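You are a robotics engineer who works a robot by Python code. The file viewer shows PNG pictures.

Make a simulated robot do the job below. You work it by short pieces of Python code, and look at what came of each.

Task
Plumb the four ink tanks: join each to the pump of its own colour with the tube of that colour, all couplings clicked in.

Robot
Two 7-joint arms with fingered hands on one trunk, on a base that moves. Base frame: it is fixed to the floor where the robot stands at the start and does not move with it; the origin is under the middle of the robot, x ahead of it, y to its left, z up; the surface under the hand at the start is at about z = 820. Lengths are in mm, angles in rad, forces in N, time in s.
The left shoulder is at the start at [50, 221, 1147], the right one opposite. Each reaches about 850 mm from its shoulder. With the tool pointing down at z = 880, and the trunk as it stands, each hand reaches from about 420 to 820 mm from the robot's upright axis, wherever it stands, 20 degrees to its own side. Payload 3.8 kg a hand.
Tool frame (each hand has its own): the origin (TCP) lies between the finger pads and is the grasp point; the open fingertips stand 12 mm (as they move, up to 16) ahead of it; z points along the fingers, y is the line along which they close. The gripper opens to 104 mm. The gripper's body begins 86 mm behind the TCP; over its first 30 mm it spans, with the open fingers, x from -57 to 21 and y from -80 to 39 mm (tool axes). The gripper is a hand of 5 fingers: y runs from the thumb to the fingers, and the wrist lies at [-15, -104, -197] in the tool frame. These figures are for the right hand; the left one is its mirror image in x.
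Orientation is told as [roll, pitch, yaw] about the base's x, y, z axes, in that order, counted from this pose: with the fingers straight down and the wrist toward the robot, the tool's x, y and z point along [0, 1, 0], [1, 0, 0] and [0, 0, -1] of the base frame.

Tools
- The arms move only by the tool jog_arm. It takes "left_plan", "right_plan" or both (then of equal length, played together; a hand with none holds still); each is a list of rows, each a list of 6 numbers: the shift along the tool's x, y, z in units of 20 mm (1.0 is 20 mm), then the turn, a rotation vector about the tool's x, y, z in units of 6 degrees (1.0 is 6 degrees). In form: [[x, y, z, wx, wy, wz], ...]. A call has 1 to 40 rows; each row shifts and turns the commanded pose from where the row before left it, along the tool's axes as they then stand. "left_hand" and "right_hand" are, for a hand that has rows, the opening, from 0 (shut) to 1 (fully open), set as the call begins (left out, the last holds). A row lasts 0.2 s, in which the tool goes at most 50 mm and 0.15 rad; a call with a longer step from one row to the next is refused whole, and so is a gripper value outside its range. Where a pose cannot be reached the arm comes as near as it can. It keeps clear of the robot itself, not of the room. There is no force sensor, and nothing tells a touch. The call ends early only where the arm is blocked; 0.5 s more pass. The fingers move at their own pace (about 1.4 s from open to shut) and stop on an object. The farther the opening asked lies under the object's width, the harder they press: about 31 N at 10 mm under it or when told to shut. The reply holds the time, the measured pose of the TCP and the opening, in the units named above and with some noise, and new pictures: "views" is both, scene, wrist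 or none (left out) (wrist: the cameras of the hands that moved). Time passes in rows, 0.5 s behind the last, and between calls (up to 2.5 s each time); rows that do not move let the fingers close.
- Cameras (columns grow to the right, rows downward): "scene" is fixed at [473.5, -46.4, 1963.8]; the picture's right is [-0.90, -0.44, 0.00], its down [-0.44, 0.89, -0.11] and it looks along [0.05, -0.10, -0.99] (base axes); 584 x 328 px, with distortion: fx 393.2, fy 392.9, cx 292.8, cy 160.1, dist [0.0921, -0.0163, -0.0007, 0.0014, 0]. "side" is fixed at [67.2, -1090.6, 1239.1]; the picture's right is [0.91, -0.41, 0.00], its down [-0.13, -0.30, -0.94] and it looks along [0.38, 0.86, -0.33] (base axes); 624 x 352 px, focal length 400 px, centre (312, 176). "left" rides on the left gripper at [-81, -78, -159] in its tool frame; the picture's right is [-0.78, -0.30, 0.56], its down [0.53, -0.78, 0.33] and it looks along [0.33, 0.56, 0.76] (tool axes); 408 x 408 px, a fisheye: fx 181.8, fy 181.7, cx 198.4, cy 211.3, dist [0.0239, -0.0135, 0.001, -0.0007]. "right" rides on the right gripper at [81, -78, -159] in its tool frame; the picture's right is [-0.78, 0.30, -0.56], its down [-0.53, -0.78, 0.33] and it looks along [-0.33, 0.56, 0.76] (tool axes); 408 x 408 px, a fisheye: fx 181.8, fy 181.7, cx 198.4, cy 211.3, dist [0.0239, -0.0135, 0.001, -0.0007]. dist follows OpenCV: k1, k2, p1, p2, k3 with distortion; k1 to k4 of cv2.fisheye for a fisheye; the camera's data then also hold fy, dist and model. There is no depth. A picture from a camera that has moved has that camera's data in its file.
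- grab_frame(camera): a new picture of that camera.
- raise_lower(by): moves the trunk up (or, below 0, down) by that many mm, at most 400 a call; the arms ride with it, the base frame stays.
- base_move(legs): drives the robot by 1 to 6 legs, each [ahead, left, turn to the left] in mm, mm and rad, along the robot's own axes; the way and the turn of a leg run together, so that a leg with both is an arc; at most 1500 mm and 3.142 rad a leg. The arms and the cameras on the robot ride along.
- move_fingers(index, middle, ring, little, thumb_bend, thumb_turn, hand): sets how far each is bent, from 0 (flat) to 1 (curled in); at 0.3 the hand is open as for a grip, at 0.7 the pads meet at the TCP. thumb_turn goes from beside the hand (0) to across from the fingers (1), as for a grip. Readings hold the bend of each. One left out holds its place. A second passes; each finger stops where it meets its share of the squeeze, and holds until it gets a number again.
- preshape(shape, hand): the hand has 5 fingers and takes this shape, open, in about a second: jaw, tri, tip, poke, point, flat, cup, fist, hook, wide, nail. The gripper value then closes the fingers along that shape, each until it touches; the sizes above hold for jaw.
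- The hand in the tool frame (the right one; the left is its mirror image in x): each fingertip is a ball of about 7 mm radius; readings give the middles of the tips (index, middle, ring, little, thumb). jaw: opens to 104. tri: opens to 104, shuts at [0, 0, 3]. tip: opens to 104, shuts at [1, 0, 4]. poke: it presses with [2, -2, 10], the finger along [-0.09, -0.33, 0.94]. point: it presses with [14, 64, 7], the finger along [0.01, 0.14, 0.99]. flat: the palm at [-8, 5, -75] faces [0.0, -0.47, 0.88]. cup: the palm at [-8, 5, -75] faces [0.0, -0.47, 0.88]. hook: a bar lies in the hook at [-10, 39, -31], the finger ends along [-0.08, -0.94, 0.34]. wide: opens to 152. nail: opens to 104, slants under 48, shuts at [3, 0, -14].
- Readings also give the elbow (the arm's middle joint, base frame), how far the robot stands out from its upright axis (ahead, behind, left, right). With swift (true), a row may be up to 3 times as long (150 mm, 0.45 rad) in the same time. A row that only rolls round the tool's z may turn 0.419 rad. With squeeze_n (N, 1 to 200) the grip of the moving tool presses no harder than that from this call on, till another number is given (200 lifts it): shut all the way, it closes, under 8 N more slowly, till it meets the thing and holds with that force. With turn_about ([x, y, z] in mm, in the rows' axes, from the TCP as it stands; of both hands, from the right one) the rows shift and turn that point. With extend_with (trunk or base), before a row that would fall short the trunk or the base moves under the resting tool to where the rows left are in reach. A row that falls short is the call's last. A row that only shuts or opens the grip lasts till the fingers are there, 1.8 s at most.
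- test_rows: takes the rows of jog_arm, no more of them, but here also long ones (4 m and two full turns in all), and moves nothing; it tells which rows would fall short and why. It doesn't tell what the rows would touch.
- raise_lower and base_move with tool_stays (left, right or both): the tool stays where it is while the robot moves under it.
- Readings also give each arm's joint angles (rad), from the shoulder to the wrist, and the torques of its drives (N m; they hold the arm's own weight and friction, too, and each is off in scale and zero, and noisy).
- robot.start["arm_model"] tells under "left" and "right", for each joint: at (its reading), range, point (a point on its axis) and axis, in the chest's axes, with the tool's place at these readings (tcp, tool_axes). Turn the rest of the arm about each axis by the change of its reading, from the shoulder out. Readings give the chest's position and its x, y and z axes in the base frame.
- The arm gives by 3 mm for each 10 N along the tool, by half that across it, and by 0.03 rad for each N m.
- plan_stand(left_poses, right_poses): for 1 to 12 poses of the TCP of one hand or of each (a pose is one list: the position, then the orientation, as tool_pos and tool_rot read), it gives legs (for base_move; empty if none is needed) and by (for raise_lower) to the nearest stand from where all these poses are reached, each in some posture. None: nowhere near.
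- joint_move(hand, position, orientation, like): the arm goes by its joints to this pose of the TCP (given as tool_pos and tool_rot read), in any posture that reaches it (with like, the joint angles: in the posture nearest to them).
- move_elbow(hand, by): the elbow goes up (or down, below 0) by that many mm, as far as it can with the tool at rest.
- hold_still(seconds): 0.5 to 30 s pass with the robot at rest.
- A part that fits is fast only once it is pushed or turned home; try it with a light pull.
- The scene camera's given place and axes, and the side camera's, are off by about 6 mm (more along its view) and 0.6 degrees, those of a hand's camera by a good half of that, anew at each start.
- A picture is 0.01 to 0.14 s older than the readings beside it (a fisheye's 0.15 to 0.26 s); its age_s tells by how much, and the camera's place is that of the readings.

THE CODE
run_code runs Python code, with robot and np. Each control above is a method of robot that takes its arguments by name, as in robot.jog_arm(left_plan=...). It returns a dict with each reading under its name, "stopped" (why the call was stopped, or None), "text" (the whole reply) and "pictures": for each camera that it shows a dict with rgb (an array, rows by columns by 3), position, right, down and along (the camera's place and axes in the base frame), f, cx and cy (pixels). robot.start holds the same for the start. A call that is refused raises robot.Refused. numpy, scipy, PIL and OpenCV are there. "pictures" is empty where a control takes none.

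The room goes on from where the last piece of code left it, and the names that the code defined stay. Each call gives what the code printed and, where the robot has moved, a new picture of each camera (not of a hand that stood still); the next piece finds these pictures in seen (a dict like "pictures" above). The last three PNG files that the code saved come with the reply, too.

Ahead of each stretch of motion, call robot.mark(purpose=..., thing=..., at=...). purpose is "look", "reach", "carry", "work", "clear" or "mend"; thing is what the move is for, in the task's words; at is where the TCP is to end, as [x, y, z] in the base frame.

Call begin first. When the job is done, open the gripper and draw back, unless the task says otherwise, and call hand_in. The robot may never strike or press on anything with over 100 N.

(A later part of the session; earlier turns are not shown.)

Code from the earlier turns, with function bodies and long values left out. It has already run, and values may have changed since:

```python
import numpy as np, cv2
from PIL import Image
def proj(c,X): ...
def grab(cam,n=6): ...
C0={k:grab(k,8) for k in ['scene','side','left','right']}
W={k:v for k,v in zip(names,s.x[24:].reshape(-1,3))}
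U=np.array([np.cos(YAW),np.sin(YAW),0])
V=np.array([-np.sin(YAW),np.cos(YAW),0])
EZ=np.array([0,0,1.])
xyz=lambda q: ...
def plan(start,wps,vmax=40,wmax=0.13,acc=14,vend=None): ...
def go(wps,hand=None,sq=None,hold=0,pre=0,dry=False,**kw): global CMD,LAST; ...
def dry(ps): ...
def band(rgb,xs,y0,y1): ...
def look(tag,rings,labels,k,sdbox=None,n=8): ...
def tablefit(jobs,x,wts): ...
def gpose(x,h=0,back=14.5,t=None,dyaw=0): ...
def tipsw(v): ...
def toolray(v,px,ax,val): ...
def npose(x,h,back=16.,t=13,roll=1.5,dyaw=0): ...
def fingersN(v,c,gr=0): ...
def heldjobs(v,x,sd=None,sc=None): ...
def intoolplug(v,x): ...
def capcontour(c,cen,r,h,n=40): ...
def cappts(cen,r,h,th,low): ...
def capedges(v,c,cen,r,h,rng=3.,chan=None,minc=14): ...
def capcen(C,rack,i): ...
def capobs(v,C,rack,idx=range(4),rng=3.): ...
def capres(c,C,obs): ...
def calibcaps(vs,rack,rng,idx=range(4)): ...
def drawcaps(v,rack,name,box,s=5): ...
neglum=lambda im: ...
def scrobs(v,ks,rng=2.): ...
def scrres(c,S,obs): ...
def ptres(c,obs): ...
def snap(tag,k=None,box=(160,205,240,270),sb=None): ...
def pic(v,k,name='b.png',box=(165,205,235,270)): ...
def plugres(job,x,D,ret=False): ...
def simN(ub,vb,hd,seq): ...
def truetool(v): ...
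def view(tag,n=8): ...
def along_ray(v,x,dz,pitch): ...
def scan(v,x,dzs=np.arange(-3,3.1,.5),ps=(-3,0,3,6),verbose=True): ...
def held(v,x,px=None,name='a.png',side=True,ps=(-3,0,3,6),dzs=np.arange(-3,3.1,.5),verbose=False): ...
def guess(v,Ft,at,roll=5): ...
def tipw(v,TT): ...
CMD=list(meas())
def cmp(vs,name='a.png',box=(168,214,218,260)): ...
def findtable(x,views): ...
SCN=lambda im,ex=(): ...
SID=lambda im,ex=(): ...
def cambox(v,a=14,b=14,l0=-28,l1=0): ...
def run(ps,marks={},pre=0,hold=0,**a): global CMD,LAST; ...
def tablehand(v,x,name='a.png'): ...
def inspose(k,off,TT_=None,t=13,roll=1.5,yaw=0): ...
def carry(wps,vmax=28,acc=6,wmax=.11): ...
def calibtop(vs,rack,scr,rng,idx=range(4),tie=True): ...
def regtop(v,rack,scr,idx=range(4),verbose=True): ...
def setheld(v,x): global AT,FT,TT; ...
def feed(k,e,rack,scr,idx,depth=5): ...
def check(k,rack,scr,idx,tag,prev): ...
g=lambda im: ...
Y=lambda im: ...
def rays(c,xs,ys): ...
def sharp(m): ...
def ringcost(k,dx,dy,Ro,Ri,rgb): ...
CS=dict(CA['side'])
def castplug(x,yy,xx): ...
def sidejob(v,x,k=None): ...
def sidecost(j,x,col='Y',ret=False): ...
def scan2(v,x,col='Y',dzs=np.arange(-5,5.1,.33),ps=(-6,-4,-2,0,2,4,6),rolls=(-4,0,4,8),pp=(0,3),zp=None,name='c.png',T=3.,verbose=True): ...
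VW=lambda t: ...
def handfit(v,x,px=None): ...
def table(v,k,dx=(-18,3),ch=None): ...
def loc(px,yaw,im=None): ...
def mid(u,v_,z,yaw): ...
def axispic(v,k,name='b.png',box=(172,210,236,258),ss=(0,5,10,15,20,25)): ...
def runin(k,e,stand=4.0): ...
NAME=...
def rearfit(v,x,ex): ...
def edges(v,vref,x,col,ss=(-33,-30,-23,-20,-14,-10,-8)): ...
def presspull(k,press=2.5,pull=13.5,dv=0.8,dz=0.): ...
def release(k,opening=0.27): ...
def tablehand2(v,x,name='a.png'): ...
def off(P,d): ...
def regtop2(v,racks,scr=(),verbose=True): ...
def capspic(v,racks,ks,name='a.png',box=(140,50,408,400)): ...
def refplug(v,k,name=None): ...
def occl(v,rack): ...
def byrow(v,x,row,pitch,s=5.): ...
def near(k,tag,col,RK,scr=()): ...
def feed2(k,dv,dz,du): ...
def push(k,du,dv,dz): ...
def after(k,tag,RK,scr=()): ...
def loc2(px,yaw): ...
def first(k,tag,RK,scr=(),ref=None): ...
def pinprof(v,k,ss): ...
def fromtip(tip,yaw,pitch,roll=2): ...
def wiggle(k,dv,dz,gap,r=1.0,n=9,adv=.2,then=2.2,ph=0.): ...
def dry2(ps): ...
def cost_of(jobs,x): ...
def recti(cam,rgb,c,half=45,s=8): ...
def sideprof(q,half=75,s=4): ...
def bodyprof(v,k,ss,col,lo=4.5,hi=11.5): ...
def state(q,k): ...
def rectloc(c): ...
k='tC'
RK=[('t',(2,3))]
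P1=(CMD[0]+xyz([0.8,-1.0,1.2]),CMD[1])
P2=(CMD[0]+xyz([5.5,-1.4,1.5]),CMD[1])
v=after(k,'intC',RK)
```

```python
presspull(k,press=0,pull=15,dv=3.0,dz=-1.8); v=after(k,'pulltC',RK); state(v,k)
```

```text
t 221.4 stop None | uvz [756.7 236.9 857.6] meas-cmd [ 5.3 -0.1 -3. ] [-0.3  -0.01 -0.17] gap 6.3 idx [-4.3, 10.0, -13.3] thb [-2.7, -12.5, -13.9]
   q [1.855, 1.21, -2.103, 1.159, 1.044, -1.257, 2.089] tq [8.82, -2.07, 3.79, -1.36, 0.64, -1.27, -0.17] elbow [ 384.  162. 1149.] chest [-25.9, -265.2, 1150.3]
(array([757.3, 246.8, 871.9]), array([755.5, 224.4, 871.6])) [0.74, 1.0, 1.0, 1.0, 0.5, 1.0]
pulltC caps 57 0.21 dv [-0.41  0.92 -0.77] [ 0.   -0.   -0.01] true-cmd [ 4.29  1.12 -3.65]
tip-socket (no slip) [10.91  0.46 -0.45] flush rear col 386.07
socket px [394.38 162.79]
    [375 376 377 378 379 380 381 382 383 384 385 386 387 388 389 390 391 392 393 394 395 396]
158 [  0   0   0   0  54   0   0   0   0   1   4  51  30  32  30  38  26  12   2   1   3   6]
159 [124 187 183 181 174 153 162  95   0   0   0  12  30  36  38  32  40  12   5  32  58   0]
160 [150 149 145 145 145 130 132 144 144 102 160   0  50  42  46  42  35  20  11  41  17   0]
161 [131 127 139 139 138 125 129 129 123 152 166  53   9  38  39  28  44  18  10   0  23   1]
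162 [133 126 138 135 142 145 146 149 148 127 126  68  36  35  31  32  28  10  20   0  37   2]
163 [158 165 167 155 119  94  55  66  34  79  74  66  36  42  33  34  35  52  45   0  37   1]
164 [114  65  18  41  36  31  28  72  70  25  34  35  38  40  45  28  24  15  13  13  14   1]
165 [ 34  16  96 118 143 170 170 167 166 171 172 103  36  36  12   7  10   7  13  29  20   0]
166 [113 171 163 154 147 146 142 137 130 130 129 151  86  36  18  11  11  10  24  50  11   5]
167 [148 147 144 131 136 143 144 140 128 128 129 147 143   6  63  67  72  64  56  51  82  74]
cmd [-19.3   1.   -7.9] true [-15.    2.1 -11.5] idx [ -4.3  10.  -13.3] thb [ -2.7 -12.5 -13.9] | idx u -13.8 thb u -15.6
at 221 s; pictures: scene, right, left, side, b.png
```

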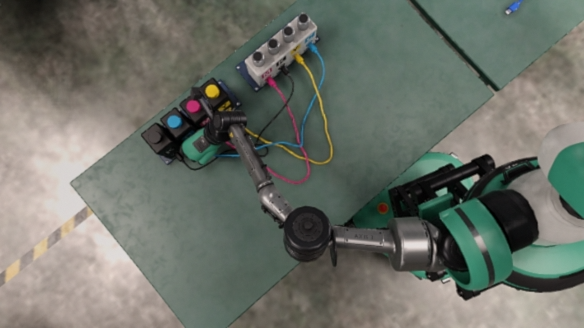

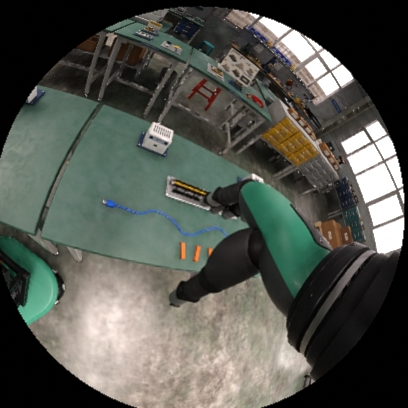

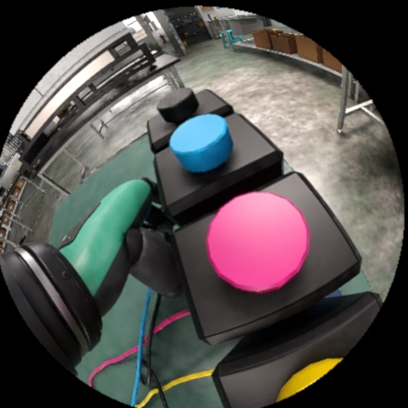

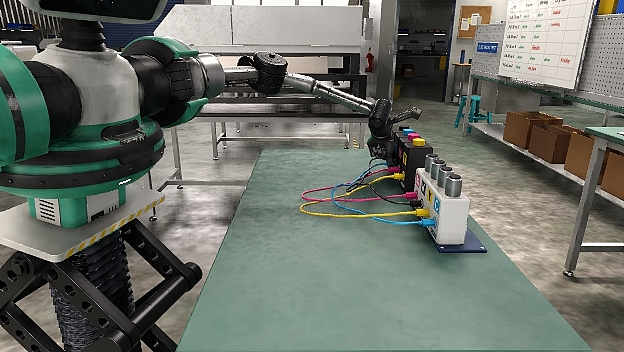

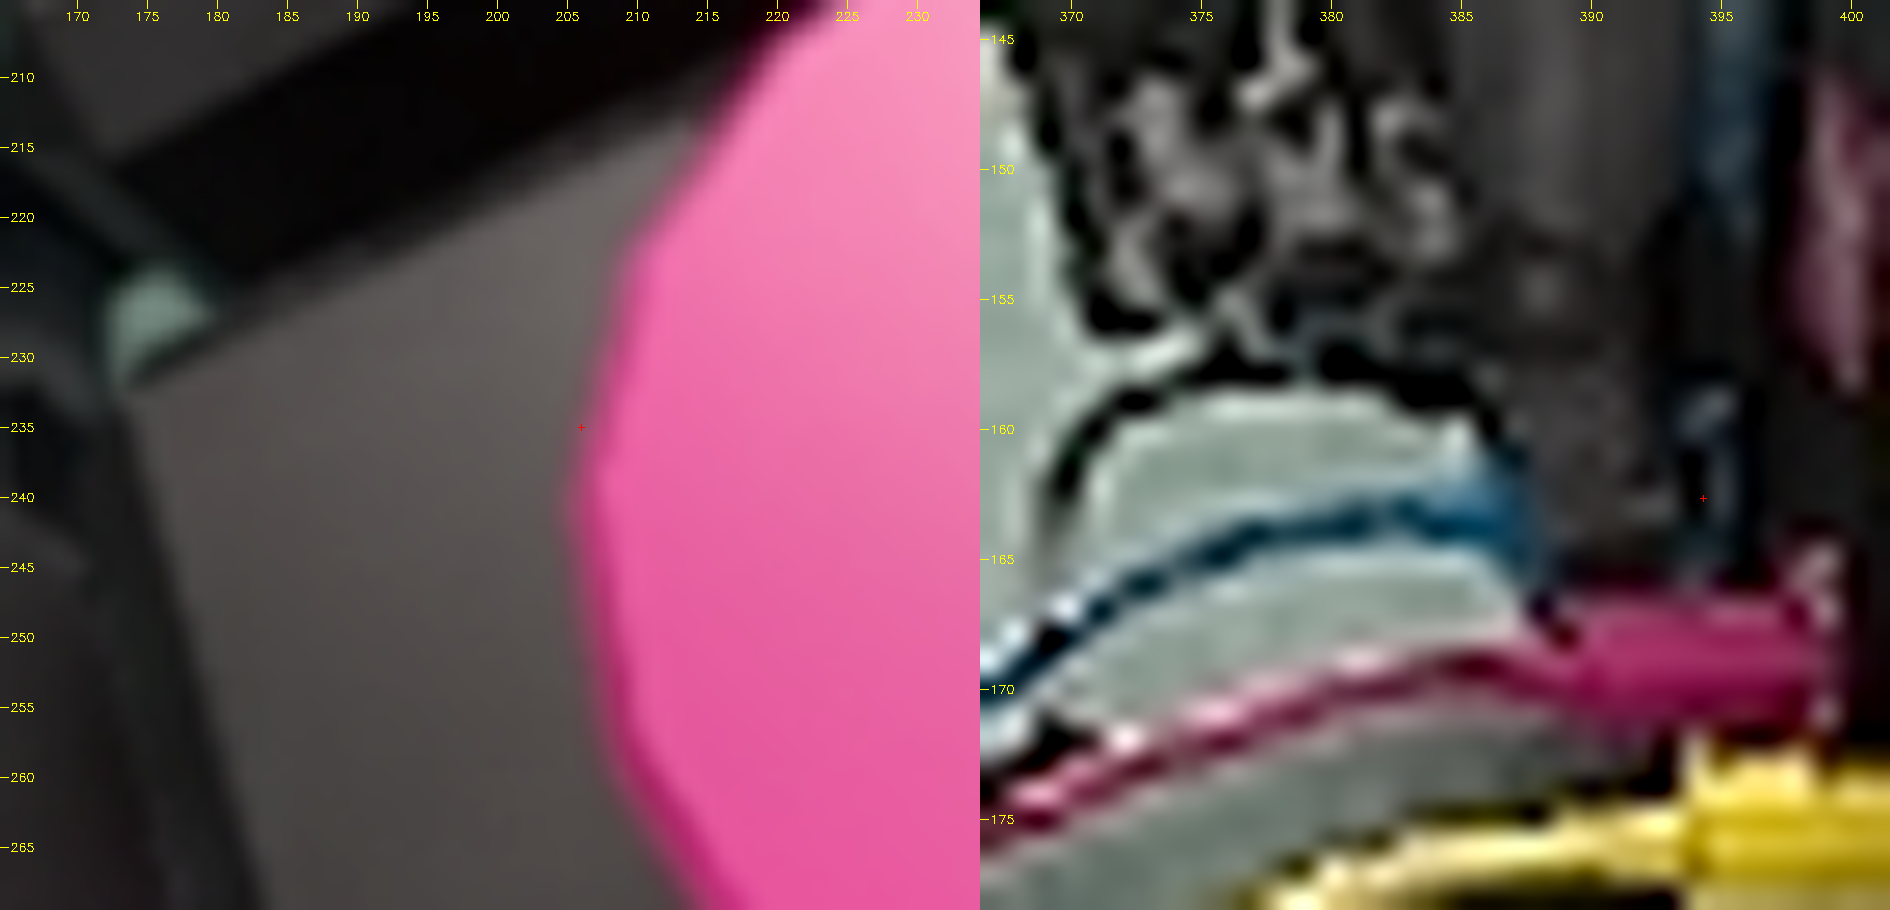

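```python
release(k,0.24)
end=mid(605,215,1000,-4)
ps=plan(CMD,[mid(700,232,925,0),end],vmax=36,acc=11); print(dry(ps[1:]))
robot.mark(purpose='clear',thing='cyan tube at the cyan tank',at=end[0].tolist())
run(ps,hold=2,left_hand=0.6)
sc=grab('scene',8); sd=grab('side',8); v=snap('final'); 
I=sd['rgb'][135:260,290:470]; Image.fromarray(cv2.resize(I,None,fx=8,fy=8,interpolation=cv2.INTER_CUBIC)).save('a.png')
I=sc['rgb'][5:200,130:360]; Image.fromarray(cv2.resize(I,None,fx=6,fy=6,interpolation=cv2.INTER_CUBIC)).save('b.png')
Image.fromarray(cv2.resize(v['rgb'][100:408,150:408],None,fx=5,fy=5,interpolation=cv2.INTER_CUBIC)).save('c.png')
```

```text
t 223.8 stop None | uvz [740.4 236.5 883.1] meas-cmd [ 1.  -0.4 -3.5] [-0.24  0.17 -0.17] gap 25.8 idx [-3.1, 20.2, -13.6] thb [-1.5, -20.7, -15.0]
   q [1.923, 1.292, -2.077, 1.272, 0.997, -1.34, 2.073] tq [10.79, -3.53, 5.59, -3.43, -0.7, -0.25, 0.2] elbow [ 367.  175. 1157.] chest [-27.3, -262.9, 1152.2]
ok
t 226.0 stop None | uvz [604.6 215.9 996.3] meas-cmd [-0.4  0.9 -3.7] [-0.23  0.12  0.11] gap 62.7 idx [0.1, 38.0, -3.2] thb [-0.4, -38.8, -3.5]
   q [2.239, 1.81, -1.916, 1.972, 0.81, -1.81, 1.892] tq [3.54, -6.88, 5.75, -1.53, -0.71, -0.06, 0.17] elbow [ 238.  231. 1120.] chest [-28.2, -263.9, 1153.6]
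(array([ 606.1,  253.6, 1000.1]), array([601.2, 177. , 998.8])) [0.49, 0.93, 0.95, 0.96, 0.38, 1.0]
at 226 s; pictures: scene, left, side, a.png, b.png, c.png
```

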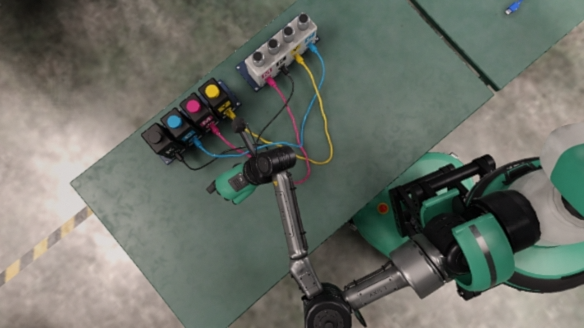

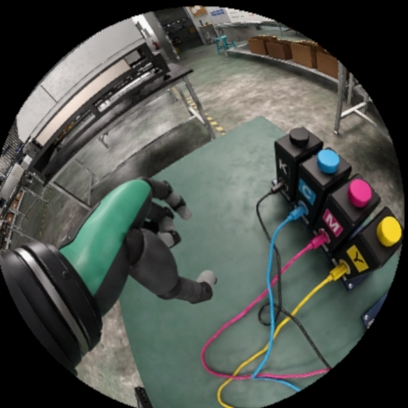

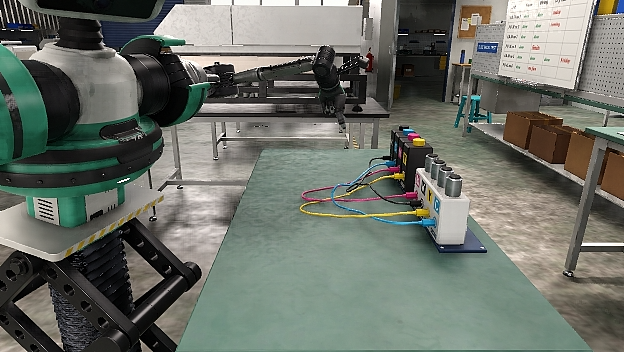

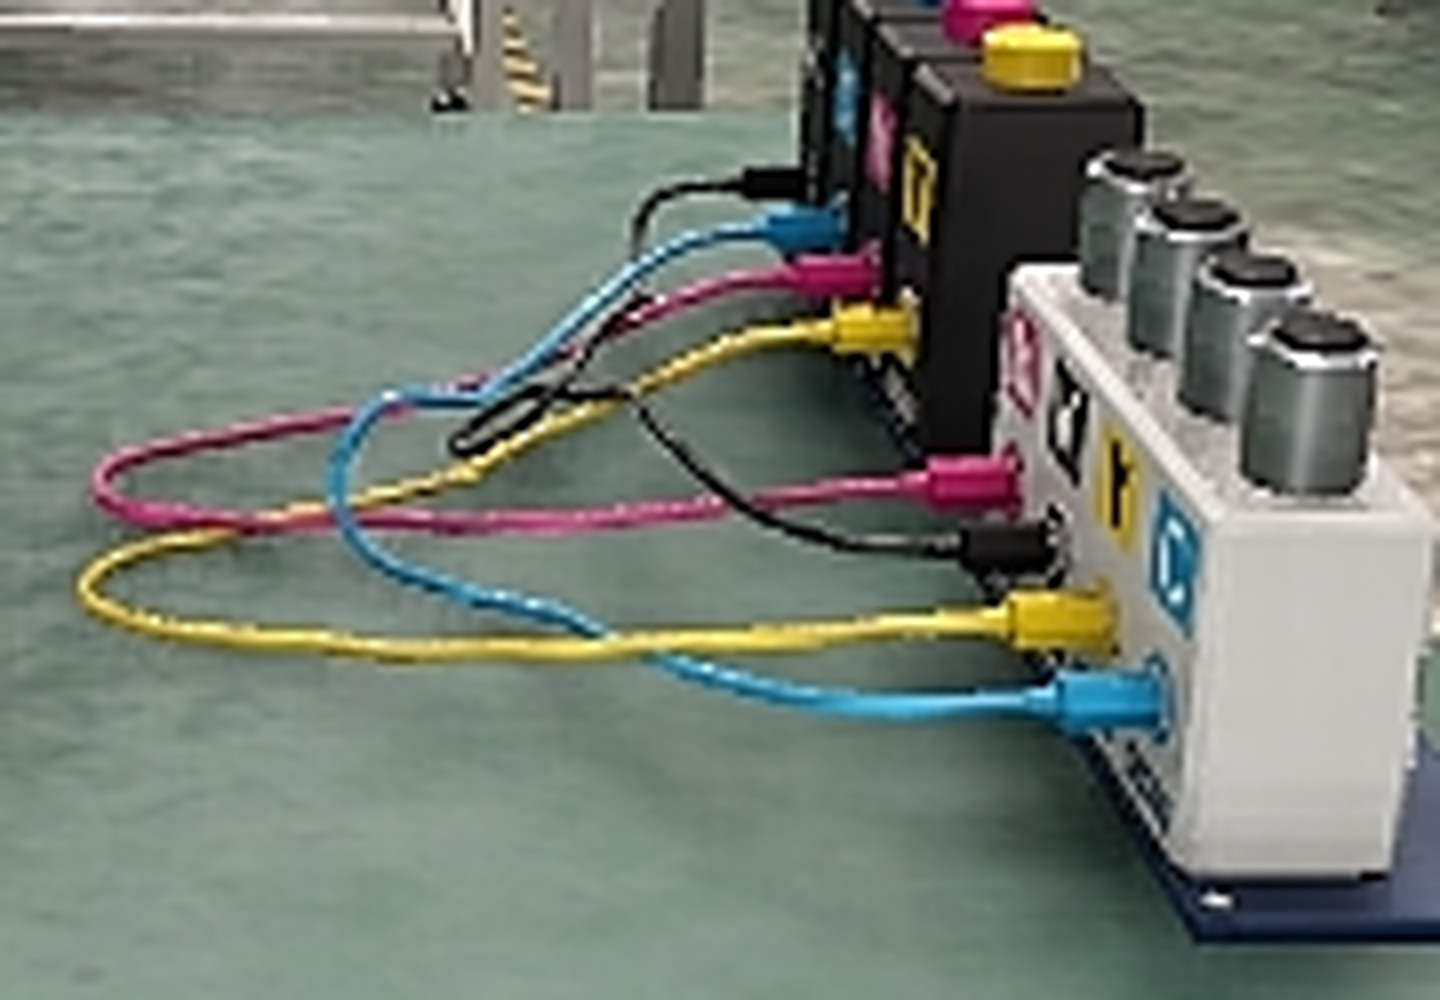

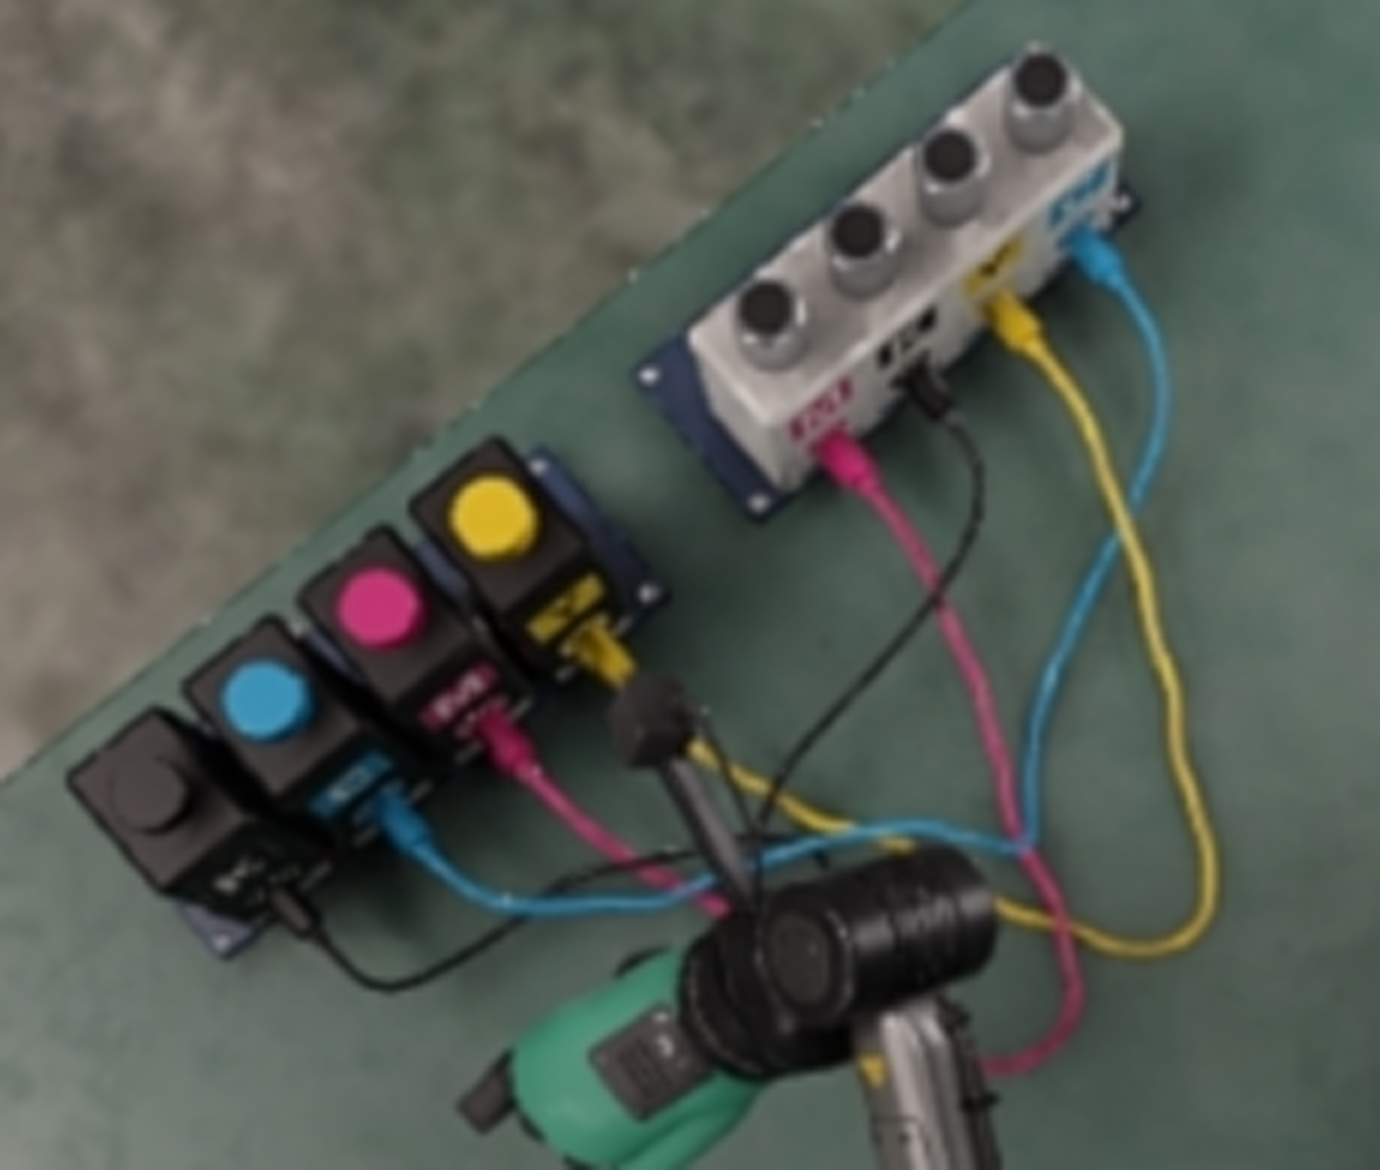

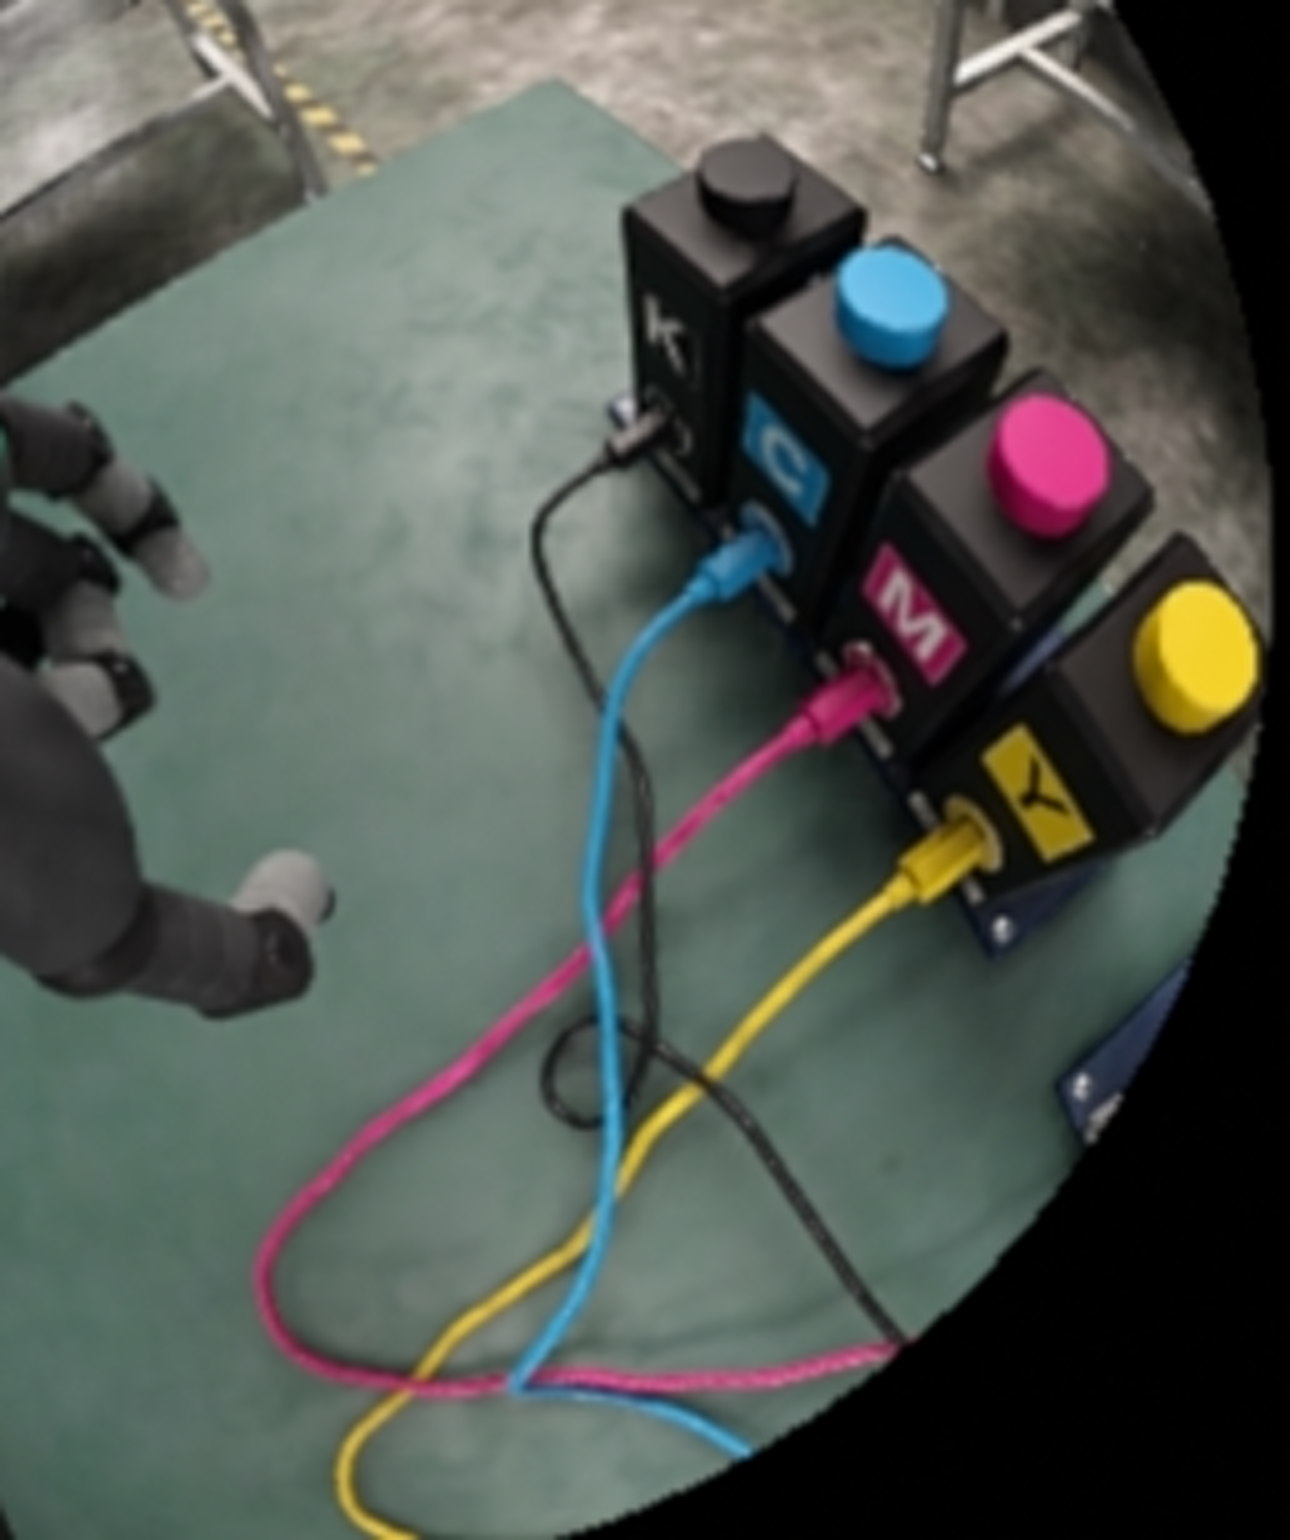

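```python
ims=[]
for k_ in ['tK','tC','tM','tY','pM','pK','pY','pC']:
    s_=proj(CS,W[k_]); x0=int(round(s_[0]))-19; y0=int(round(s_[1]))-7
    I=sd['rgb'][y0:y0+15,x0:x0+24].astype(float); I=(np.clip(I/255,0,1)**0.7*255).astype(np.uint8); I=cv2.resize(I,None,fx=19,fy=19,interpolation=cv2.INTER_NEAREST)
    for d_ in (0,-25.3):
        pts_=[proj(CS,W[k_]+d_*U+8.0*(np.cos(a_)*V+np.sin(a_)*EZ)) for a_ in np.arange(0,6.3,.2)]
        for q_ in pts_: cv2.circle(I,(int((q_[0]-x0+.5)*19),int((q_[1]-y0+.5)*19)),2,(255,0,0) if k_[1]!='M' else (0,255,0),-1)
    cv2.putText(I,k_,(5,22),0,.8,(255,255,255),2); ims.append(I)
Image.fromarray(np.vstack([np.hstack(ims[:4]),np.hstack(ims[4:])])).save('a.png')
Image.fromarray(np.hstack([cv2.resize(C0['scene']['rgb'],None,fx=1.6,fy=1.6),cv2.resize(sc['rgb'],None,fx=1.6,fy=1.6)]).astype(np.uint8)).save('b.png')
```

```text
at 226 s; pictures: a.png, b.png
```

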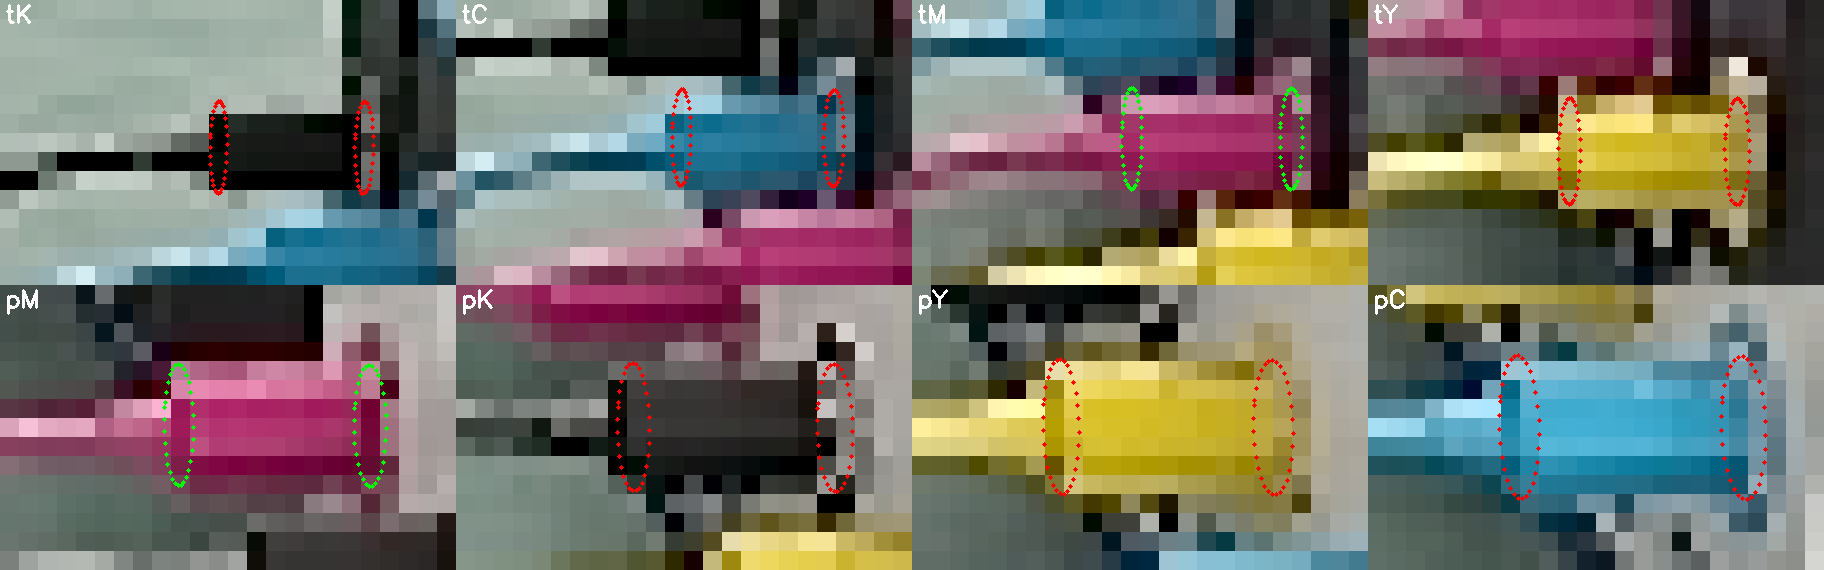

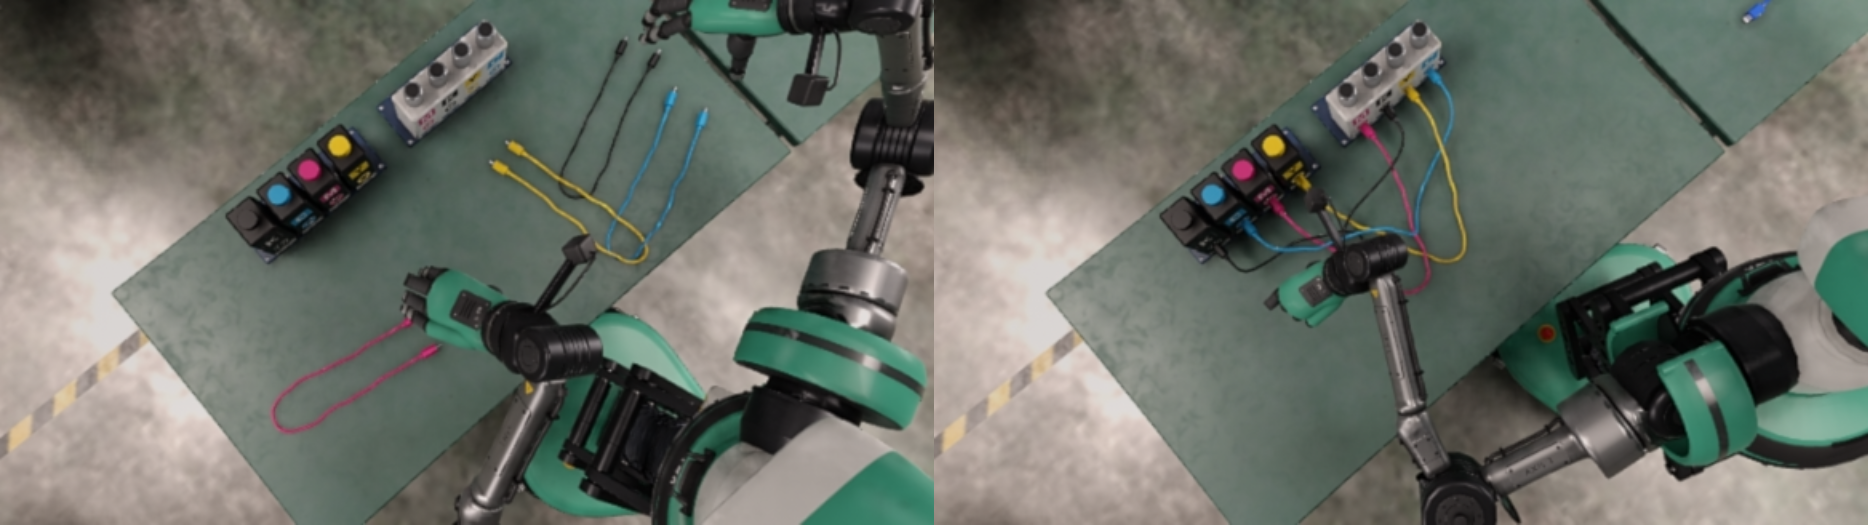

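```python
def topcrop(q,k_,half=(48,18),s=14):
    cam=q['cam']; e=np.cross(U,W[k_]-cam['position']); e/=np.linalg.norm(e); e*=np.sign(e@V)
    gu=np.arange(-half[0],2,1/s); ge=np.arange(half[1],-half[1],-1/s); ee,uu=np.meshgrid(ge,gu,indexing='ij')
    P_=W[k_]+uu[...,None]*U+ee[...,None]*e; px_=proj(cam,P_.reshape(-1,3)).reshape(len(ge),len(gu),2).astype(np.float32)
    I=cv2.remap(q['rgb'].astype(np.float32),px_[...,0],px_[...,1],cv2.INTER_CUBIC); I=(np.clip(I/255,0,1)**.65*255).astype(np.uint8).copy()
    for d_ in (0,-25.3,-35.3): cv2.line(I,(int((d_+half[0])*s),0),(int((d_+half[0])*s),I.shape[0]),(255,0,0),1)
    cv2.putText(I,q['tag']+' '+k_,(5,22),0,.8,(255,255,255),2); return I
rows_=[]
for t_ in ('nearpC','near2pC'):
    q=VW(t_); rows_.append(np.hstack([topcrop(q,k_,s=12) for k_ in ('pY','pK','pM')]))
Image.fromarray(np.vstack(rows_)).save('a.png')
ims=[]
for t_ in ['fed2pK','inpK','pullpK','midK1','neartK','pulltK','downC1','final']:
    q=VW(t_); k_='pK'; s_=proj(CS,W[k_]); x0=int(round(s_[0]))-19; y0=int(round(s_[1]))-7
    I=q['sd']['rgb'][y0:y0+15,x0:x0+24].astype(float); I=(np.clip(I/255,0,1)**0.7*255).astype(np.uint8); I=cv2.resize(I,None,fx=19,fy=19,interpolation=cv2.INTER_NEAREST)
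    for d_ in (0,-25.3):
        for a_ in np.arange(0,6.3,.2):
            q_=proj(CS,W[k_]+d_*U+8.0*(np.cos(a_)*V+np.sin(a_)*EZ)); cv2.circle(I,(int((q_[0]-x0+.5)*19),int((q_[1]-y0+.5)*19)),1,(255,0,0),-1)
    cv2.putText(I,t_,(5,22),0,.8,(255,255,255),2); ims.append(I)
Image.fromarray(np.vstack([np.hstack(ims[:4]),np.hstack(ims[4:])])).save('b.png')
table({'sd':sd},'pK',dx=(-18,4)); table({'sd':C0['side']},'pK',dx=(-18,4))
```

```text
socket px [421.43 203.02]
    [403 404 405 406 407 408 409 410 411 412 413 414 415 416 417 418 419 420 421 422 423 424]
198 [ 69  66  68  53  40  40  44  40  36  36  33  51  35  57  59 136 125 152  15 193 138 136]
199 [ 67  65  58  64  50  54  51  41  42  38  94 111  89  29  67 148 145 143   0  19 188 134]
200 [ 65  64  56  48  48  45  45  74  62  57  69  65  64  46  80  67  69  11 152  53 143 136]
201 [ 58  61  50  50  38  59  57   2  35  33  30  30  30  26  21  20  21   8  52  96 114 141]
202 [100  75  97  94 118 108 135   4  29  27  27  27  26  24  22  20  18   7 172 106  84 147]
203 [ 34  37  36   7  74  43  42   0  31  32  29  29  28  28  25  25  24  13  28  83 113 147]
204 [ 47  54  25  19   0   0   9   5  24  17  16  17  16  14  13  13  13   6   0  96  71 153]
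205 [106 110 107 107 109 108  94   0   2  10   9   6   6   5   3   1   0   0  44 120  74 118]
206 [108 105  95  99  91  86  91  61  25   5   0  43   0  14   0  28  25  19 124  16  83 122]
207 [106 103  98  96  90  84  82  85  99   5  65  71 100  36  88 112 109 116   0   0 139 121]
socket px [421.43 203.02]
    [403 404 405 406 407 408 409 410 411 412 413 414 415 416 417 418 419 420 421 422 423 424]
198 [ 60  60  69  62  76  74  74  70  66  54 113 160  95 137  87 158 152 177  23 217 156 152]
199 [ 59  56  65  69  71  69  72  70  69  43 128 151 118  37  84 155 155 156   0  18 212 150]
200 [ 67  66  65  70  72  70  73  69  69  56 117 148 154 135 140 147 159 115 168  78 165 155]
201 [ 70  69  66  70  71  72  73  70  67  60 103  71 156 140 142 139 165  20 178 119 132 161]
202 [ 74  72  71  68  70  72  72  75  77  67  88  44 109 144 141 141 165  27 123 120  92 163]
203 [ 80  76  75  73  74  74  77  69  26  52  93  59  39 157 132 137 157  24 105  92 129 162]
204 [ 81  76  77  75  77  75  78  76  18  43 172  29 102  68 146 138 156  77 127 122  78 165]
205 [ 85  83  83  80  82  78  77  63  12  21 131 108  91  26 134 137 151  61 172 151  92 158]
206 [100  97  94  92  91  85  80  83  49  24   1 166   7  79  79 143 146  98 180  31 121 156]
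207 [102  96  95  93  90  83  82  76  88  11  79  63 111  40 110 132 132 170   0   0 173 143]
at 226 s; pictures: a.png, b.png
```

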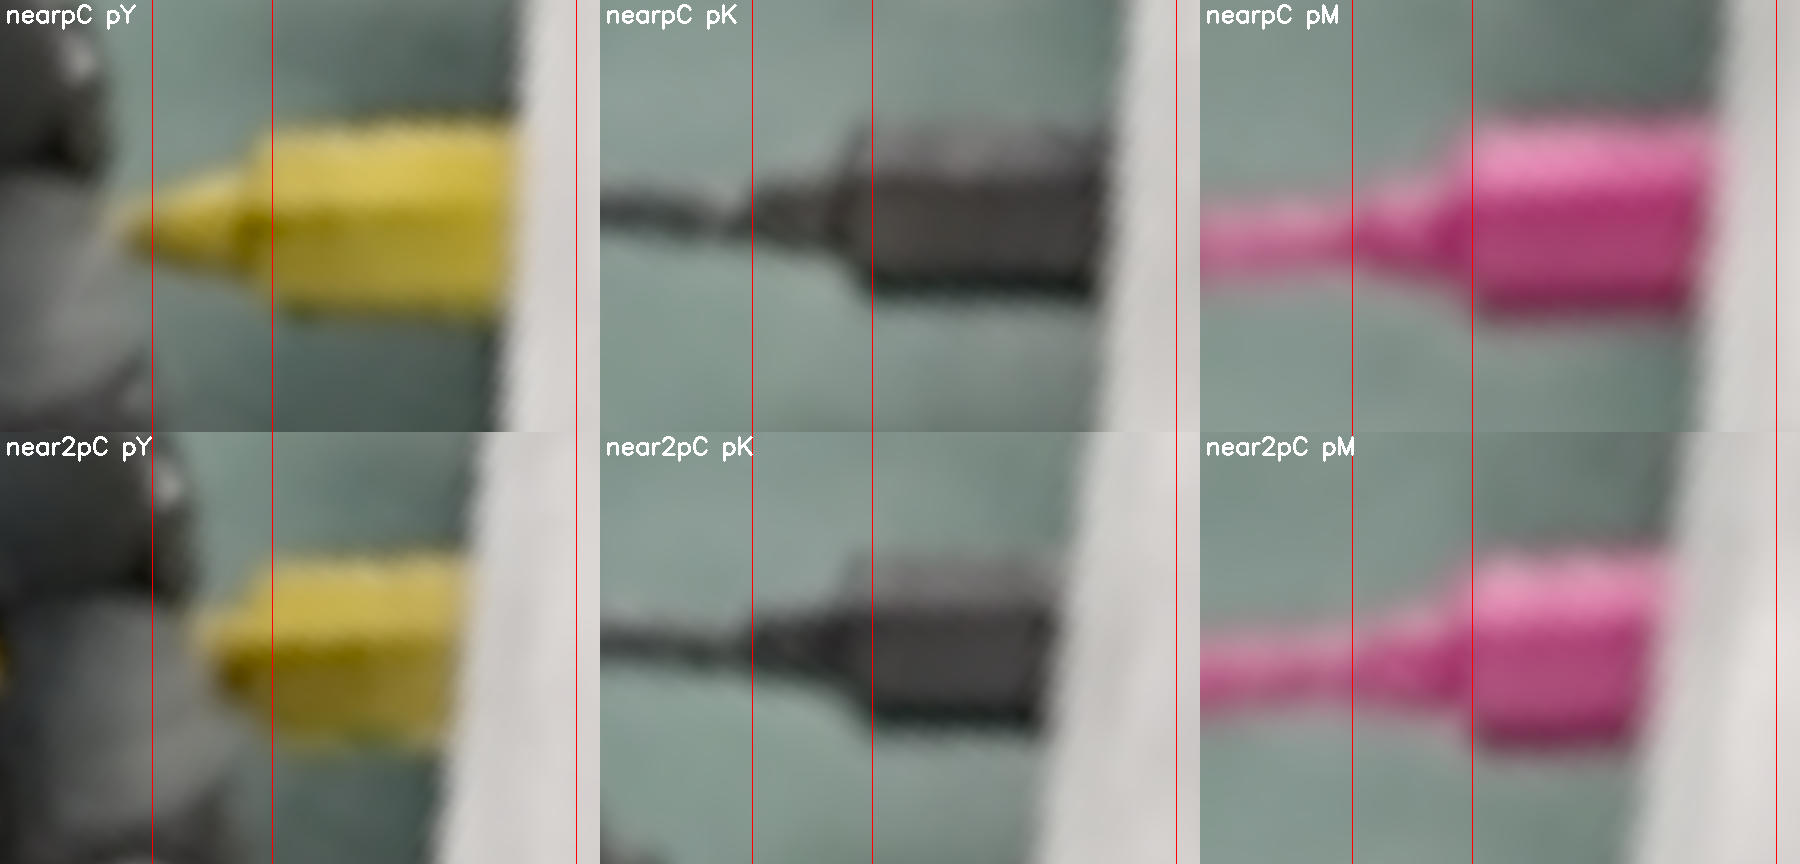

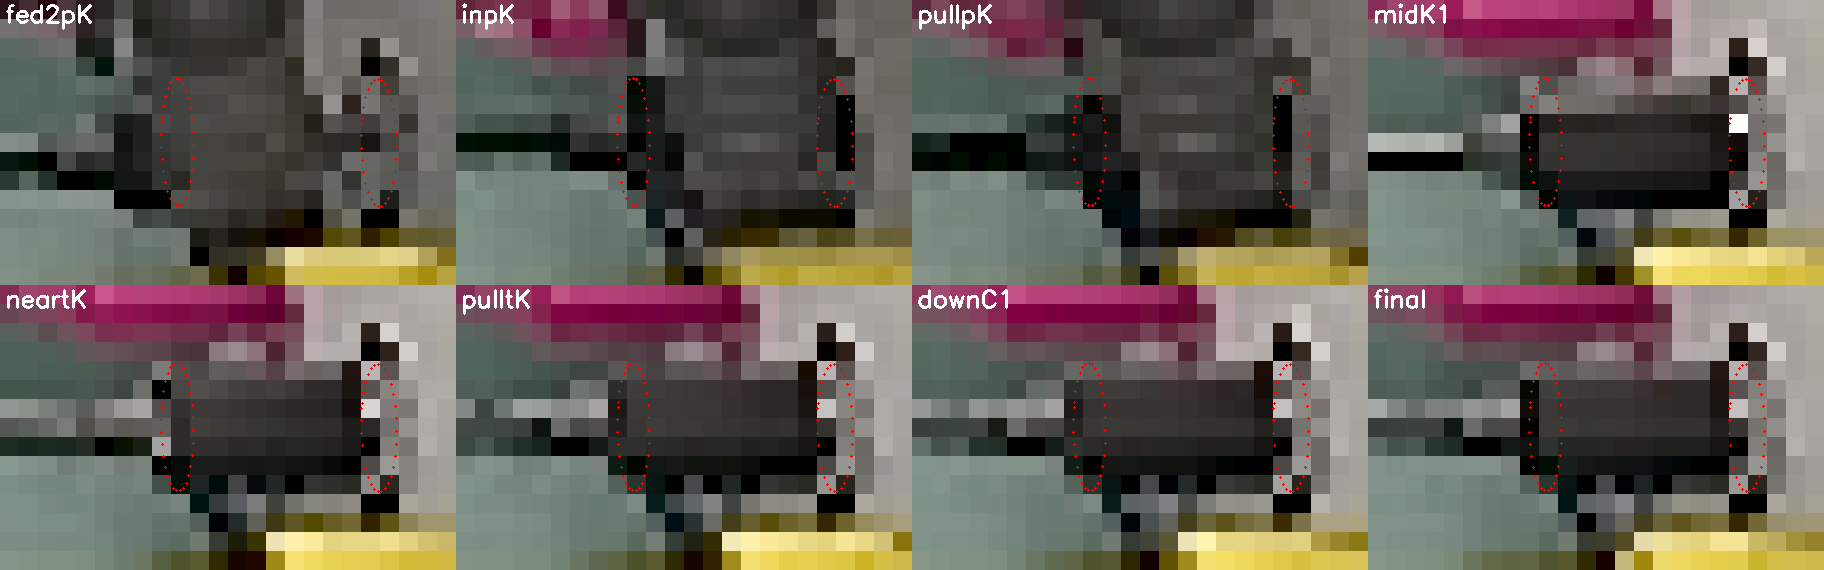

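```python
ims=[]
for t_ in ['inpK','pullpK','downK1','gripK1']:
    q=VW(t_); k_='pK'; s_=proj(CS,W[k_]); x0=int(round(s_[0]))-19; y0=int(round(s_[1]))-7
    I=q['sd']['rgb'][y0:y0+15,x0:x0+24].astype(float); I=(np.clip(I/255,0,1)**0.7*255).astype(np.uint8); I=cv2.resize(I,None,fx=19,fy=19,interpolation=cv2.INTER_NEAREST)
    cv2.putText(I,t_,(5,22),0,.8,(255,255,255),2); ims.append(I)
for k_ in ['pM','pK','pY','pC']:
    s_=proj(CS,W[k_]); x0=int(round(s_[0]))-19; y0=int(round(s_[1]))-7
    I=Y(sd['rgb'])[y0:y0+15,x0:x0+24].astype(float); I=np.dstack([np.clip(I*1.2,0,255).astype(np.uint8)]*3); I=cv2.resize(I,None,fx=19,fy=19,interpolation=cv2.INTER_NEAREST)
    for d_ in (0,-25.3):
        for a_ in np.arange(0,6.3,.2):
            q_=proj(CS,W[k_]+d_*U+8.0*(np.cos(a_)*V+np.sin(a_)*EZ)); cv2.circle(I,(int((q_[0]-x0+.5)*19),int((q_[1]-y0+.5)*19)),1,(255,0,0),-1)
    cv2.putText(I,k_,(5,22),0,.8,(255,0,0),2); ims.append(I)
Image.fromarray(np.vstack([np.hstack(ims[:4]),np.hstack(ims[4:])])).save('b.png')
rows_=[np.hstack([topcrop(VW('neartC'),k_,s=12) for k_ in ('tY','tM','tK')]),np.hstack([topcrop(VW('nearpC'),k_,s=12) for k_ in ('pY','pK','pM')]),np.hstack([topcrop(VW('nearpK'),k_,s=12) for k_ in ('pY','pM')]+[topcrop(VW('neartK'),'tM',s=12)])]
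Image.fromarray(np.vstack(rows_)).save('a.png')
```

```text
at 226 s; pictures: b.png, a.png
```

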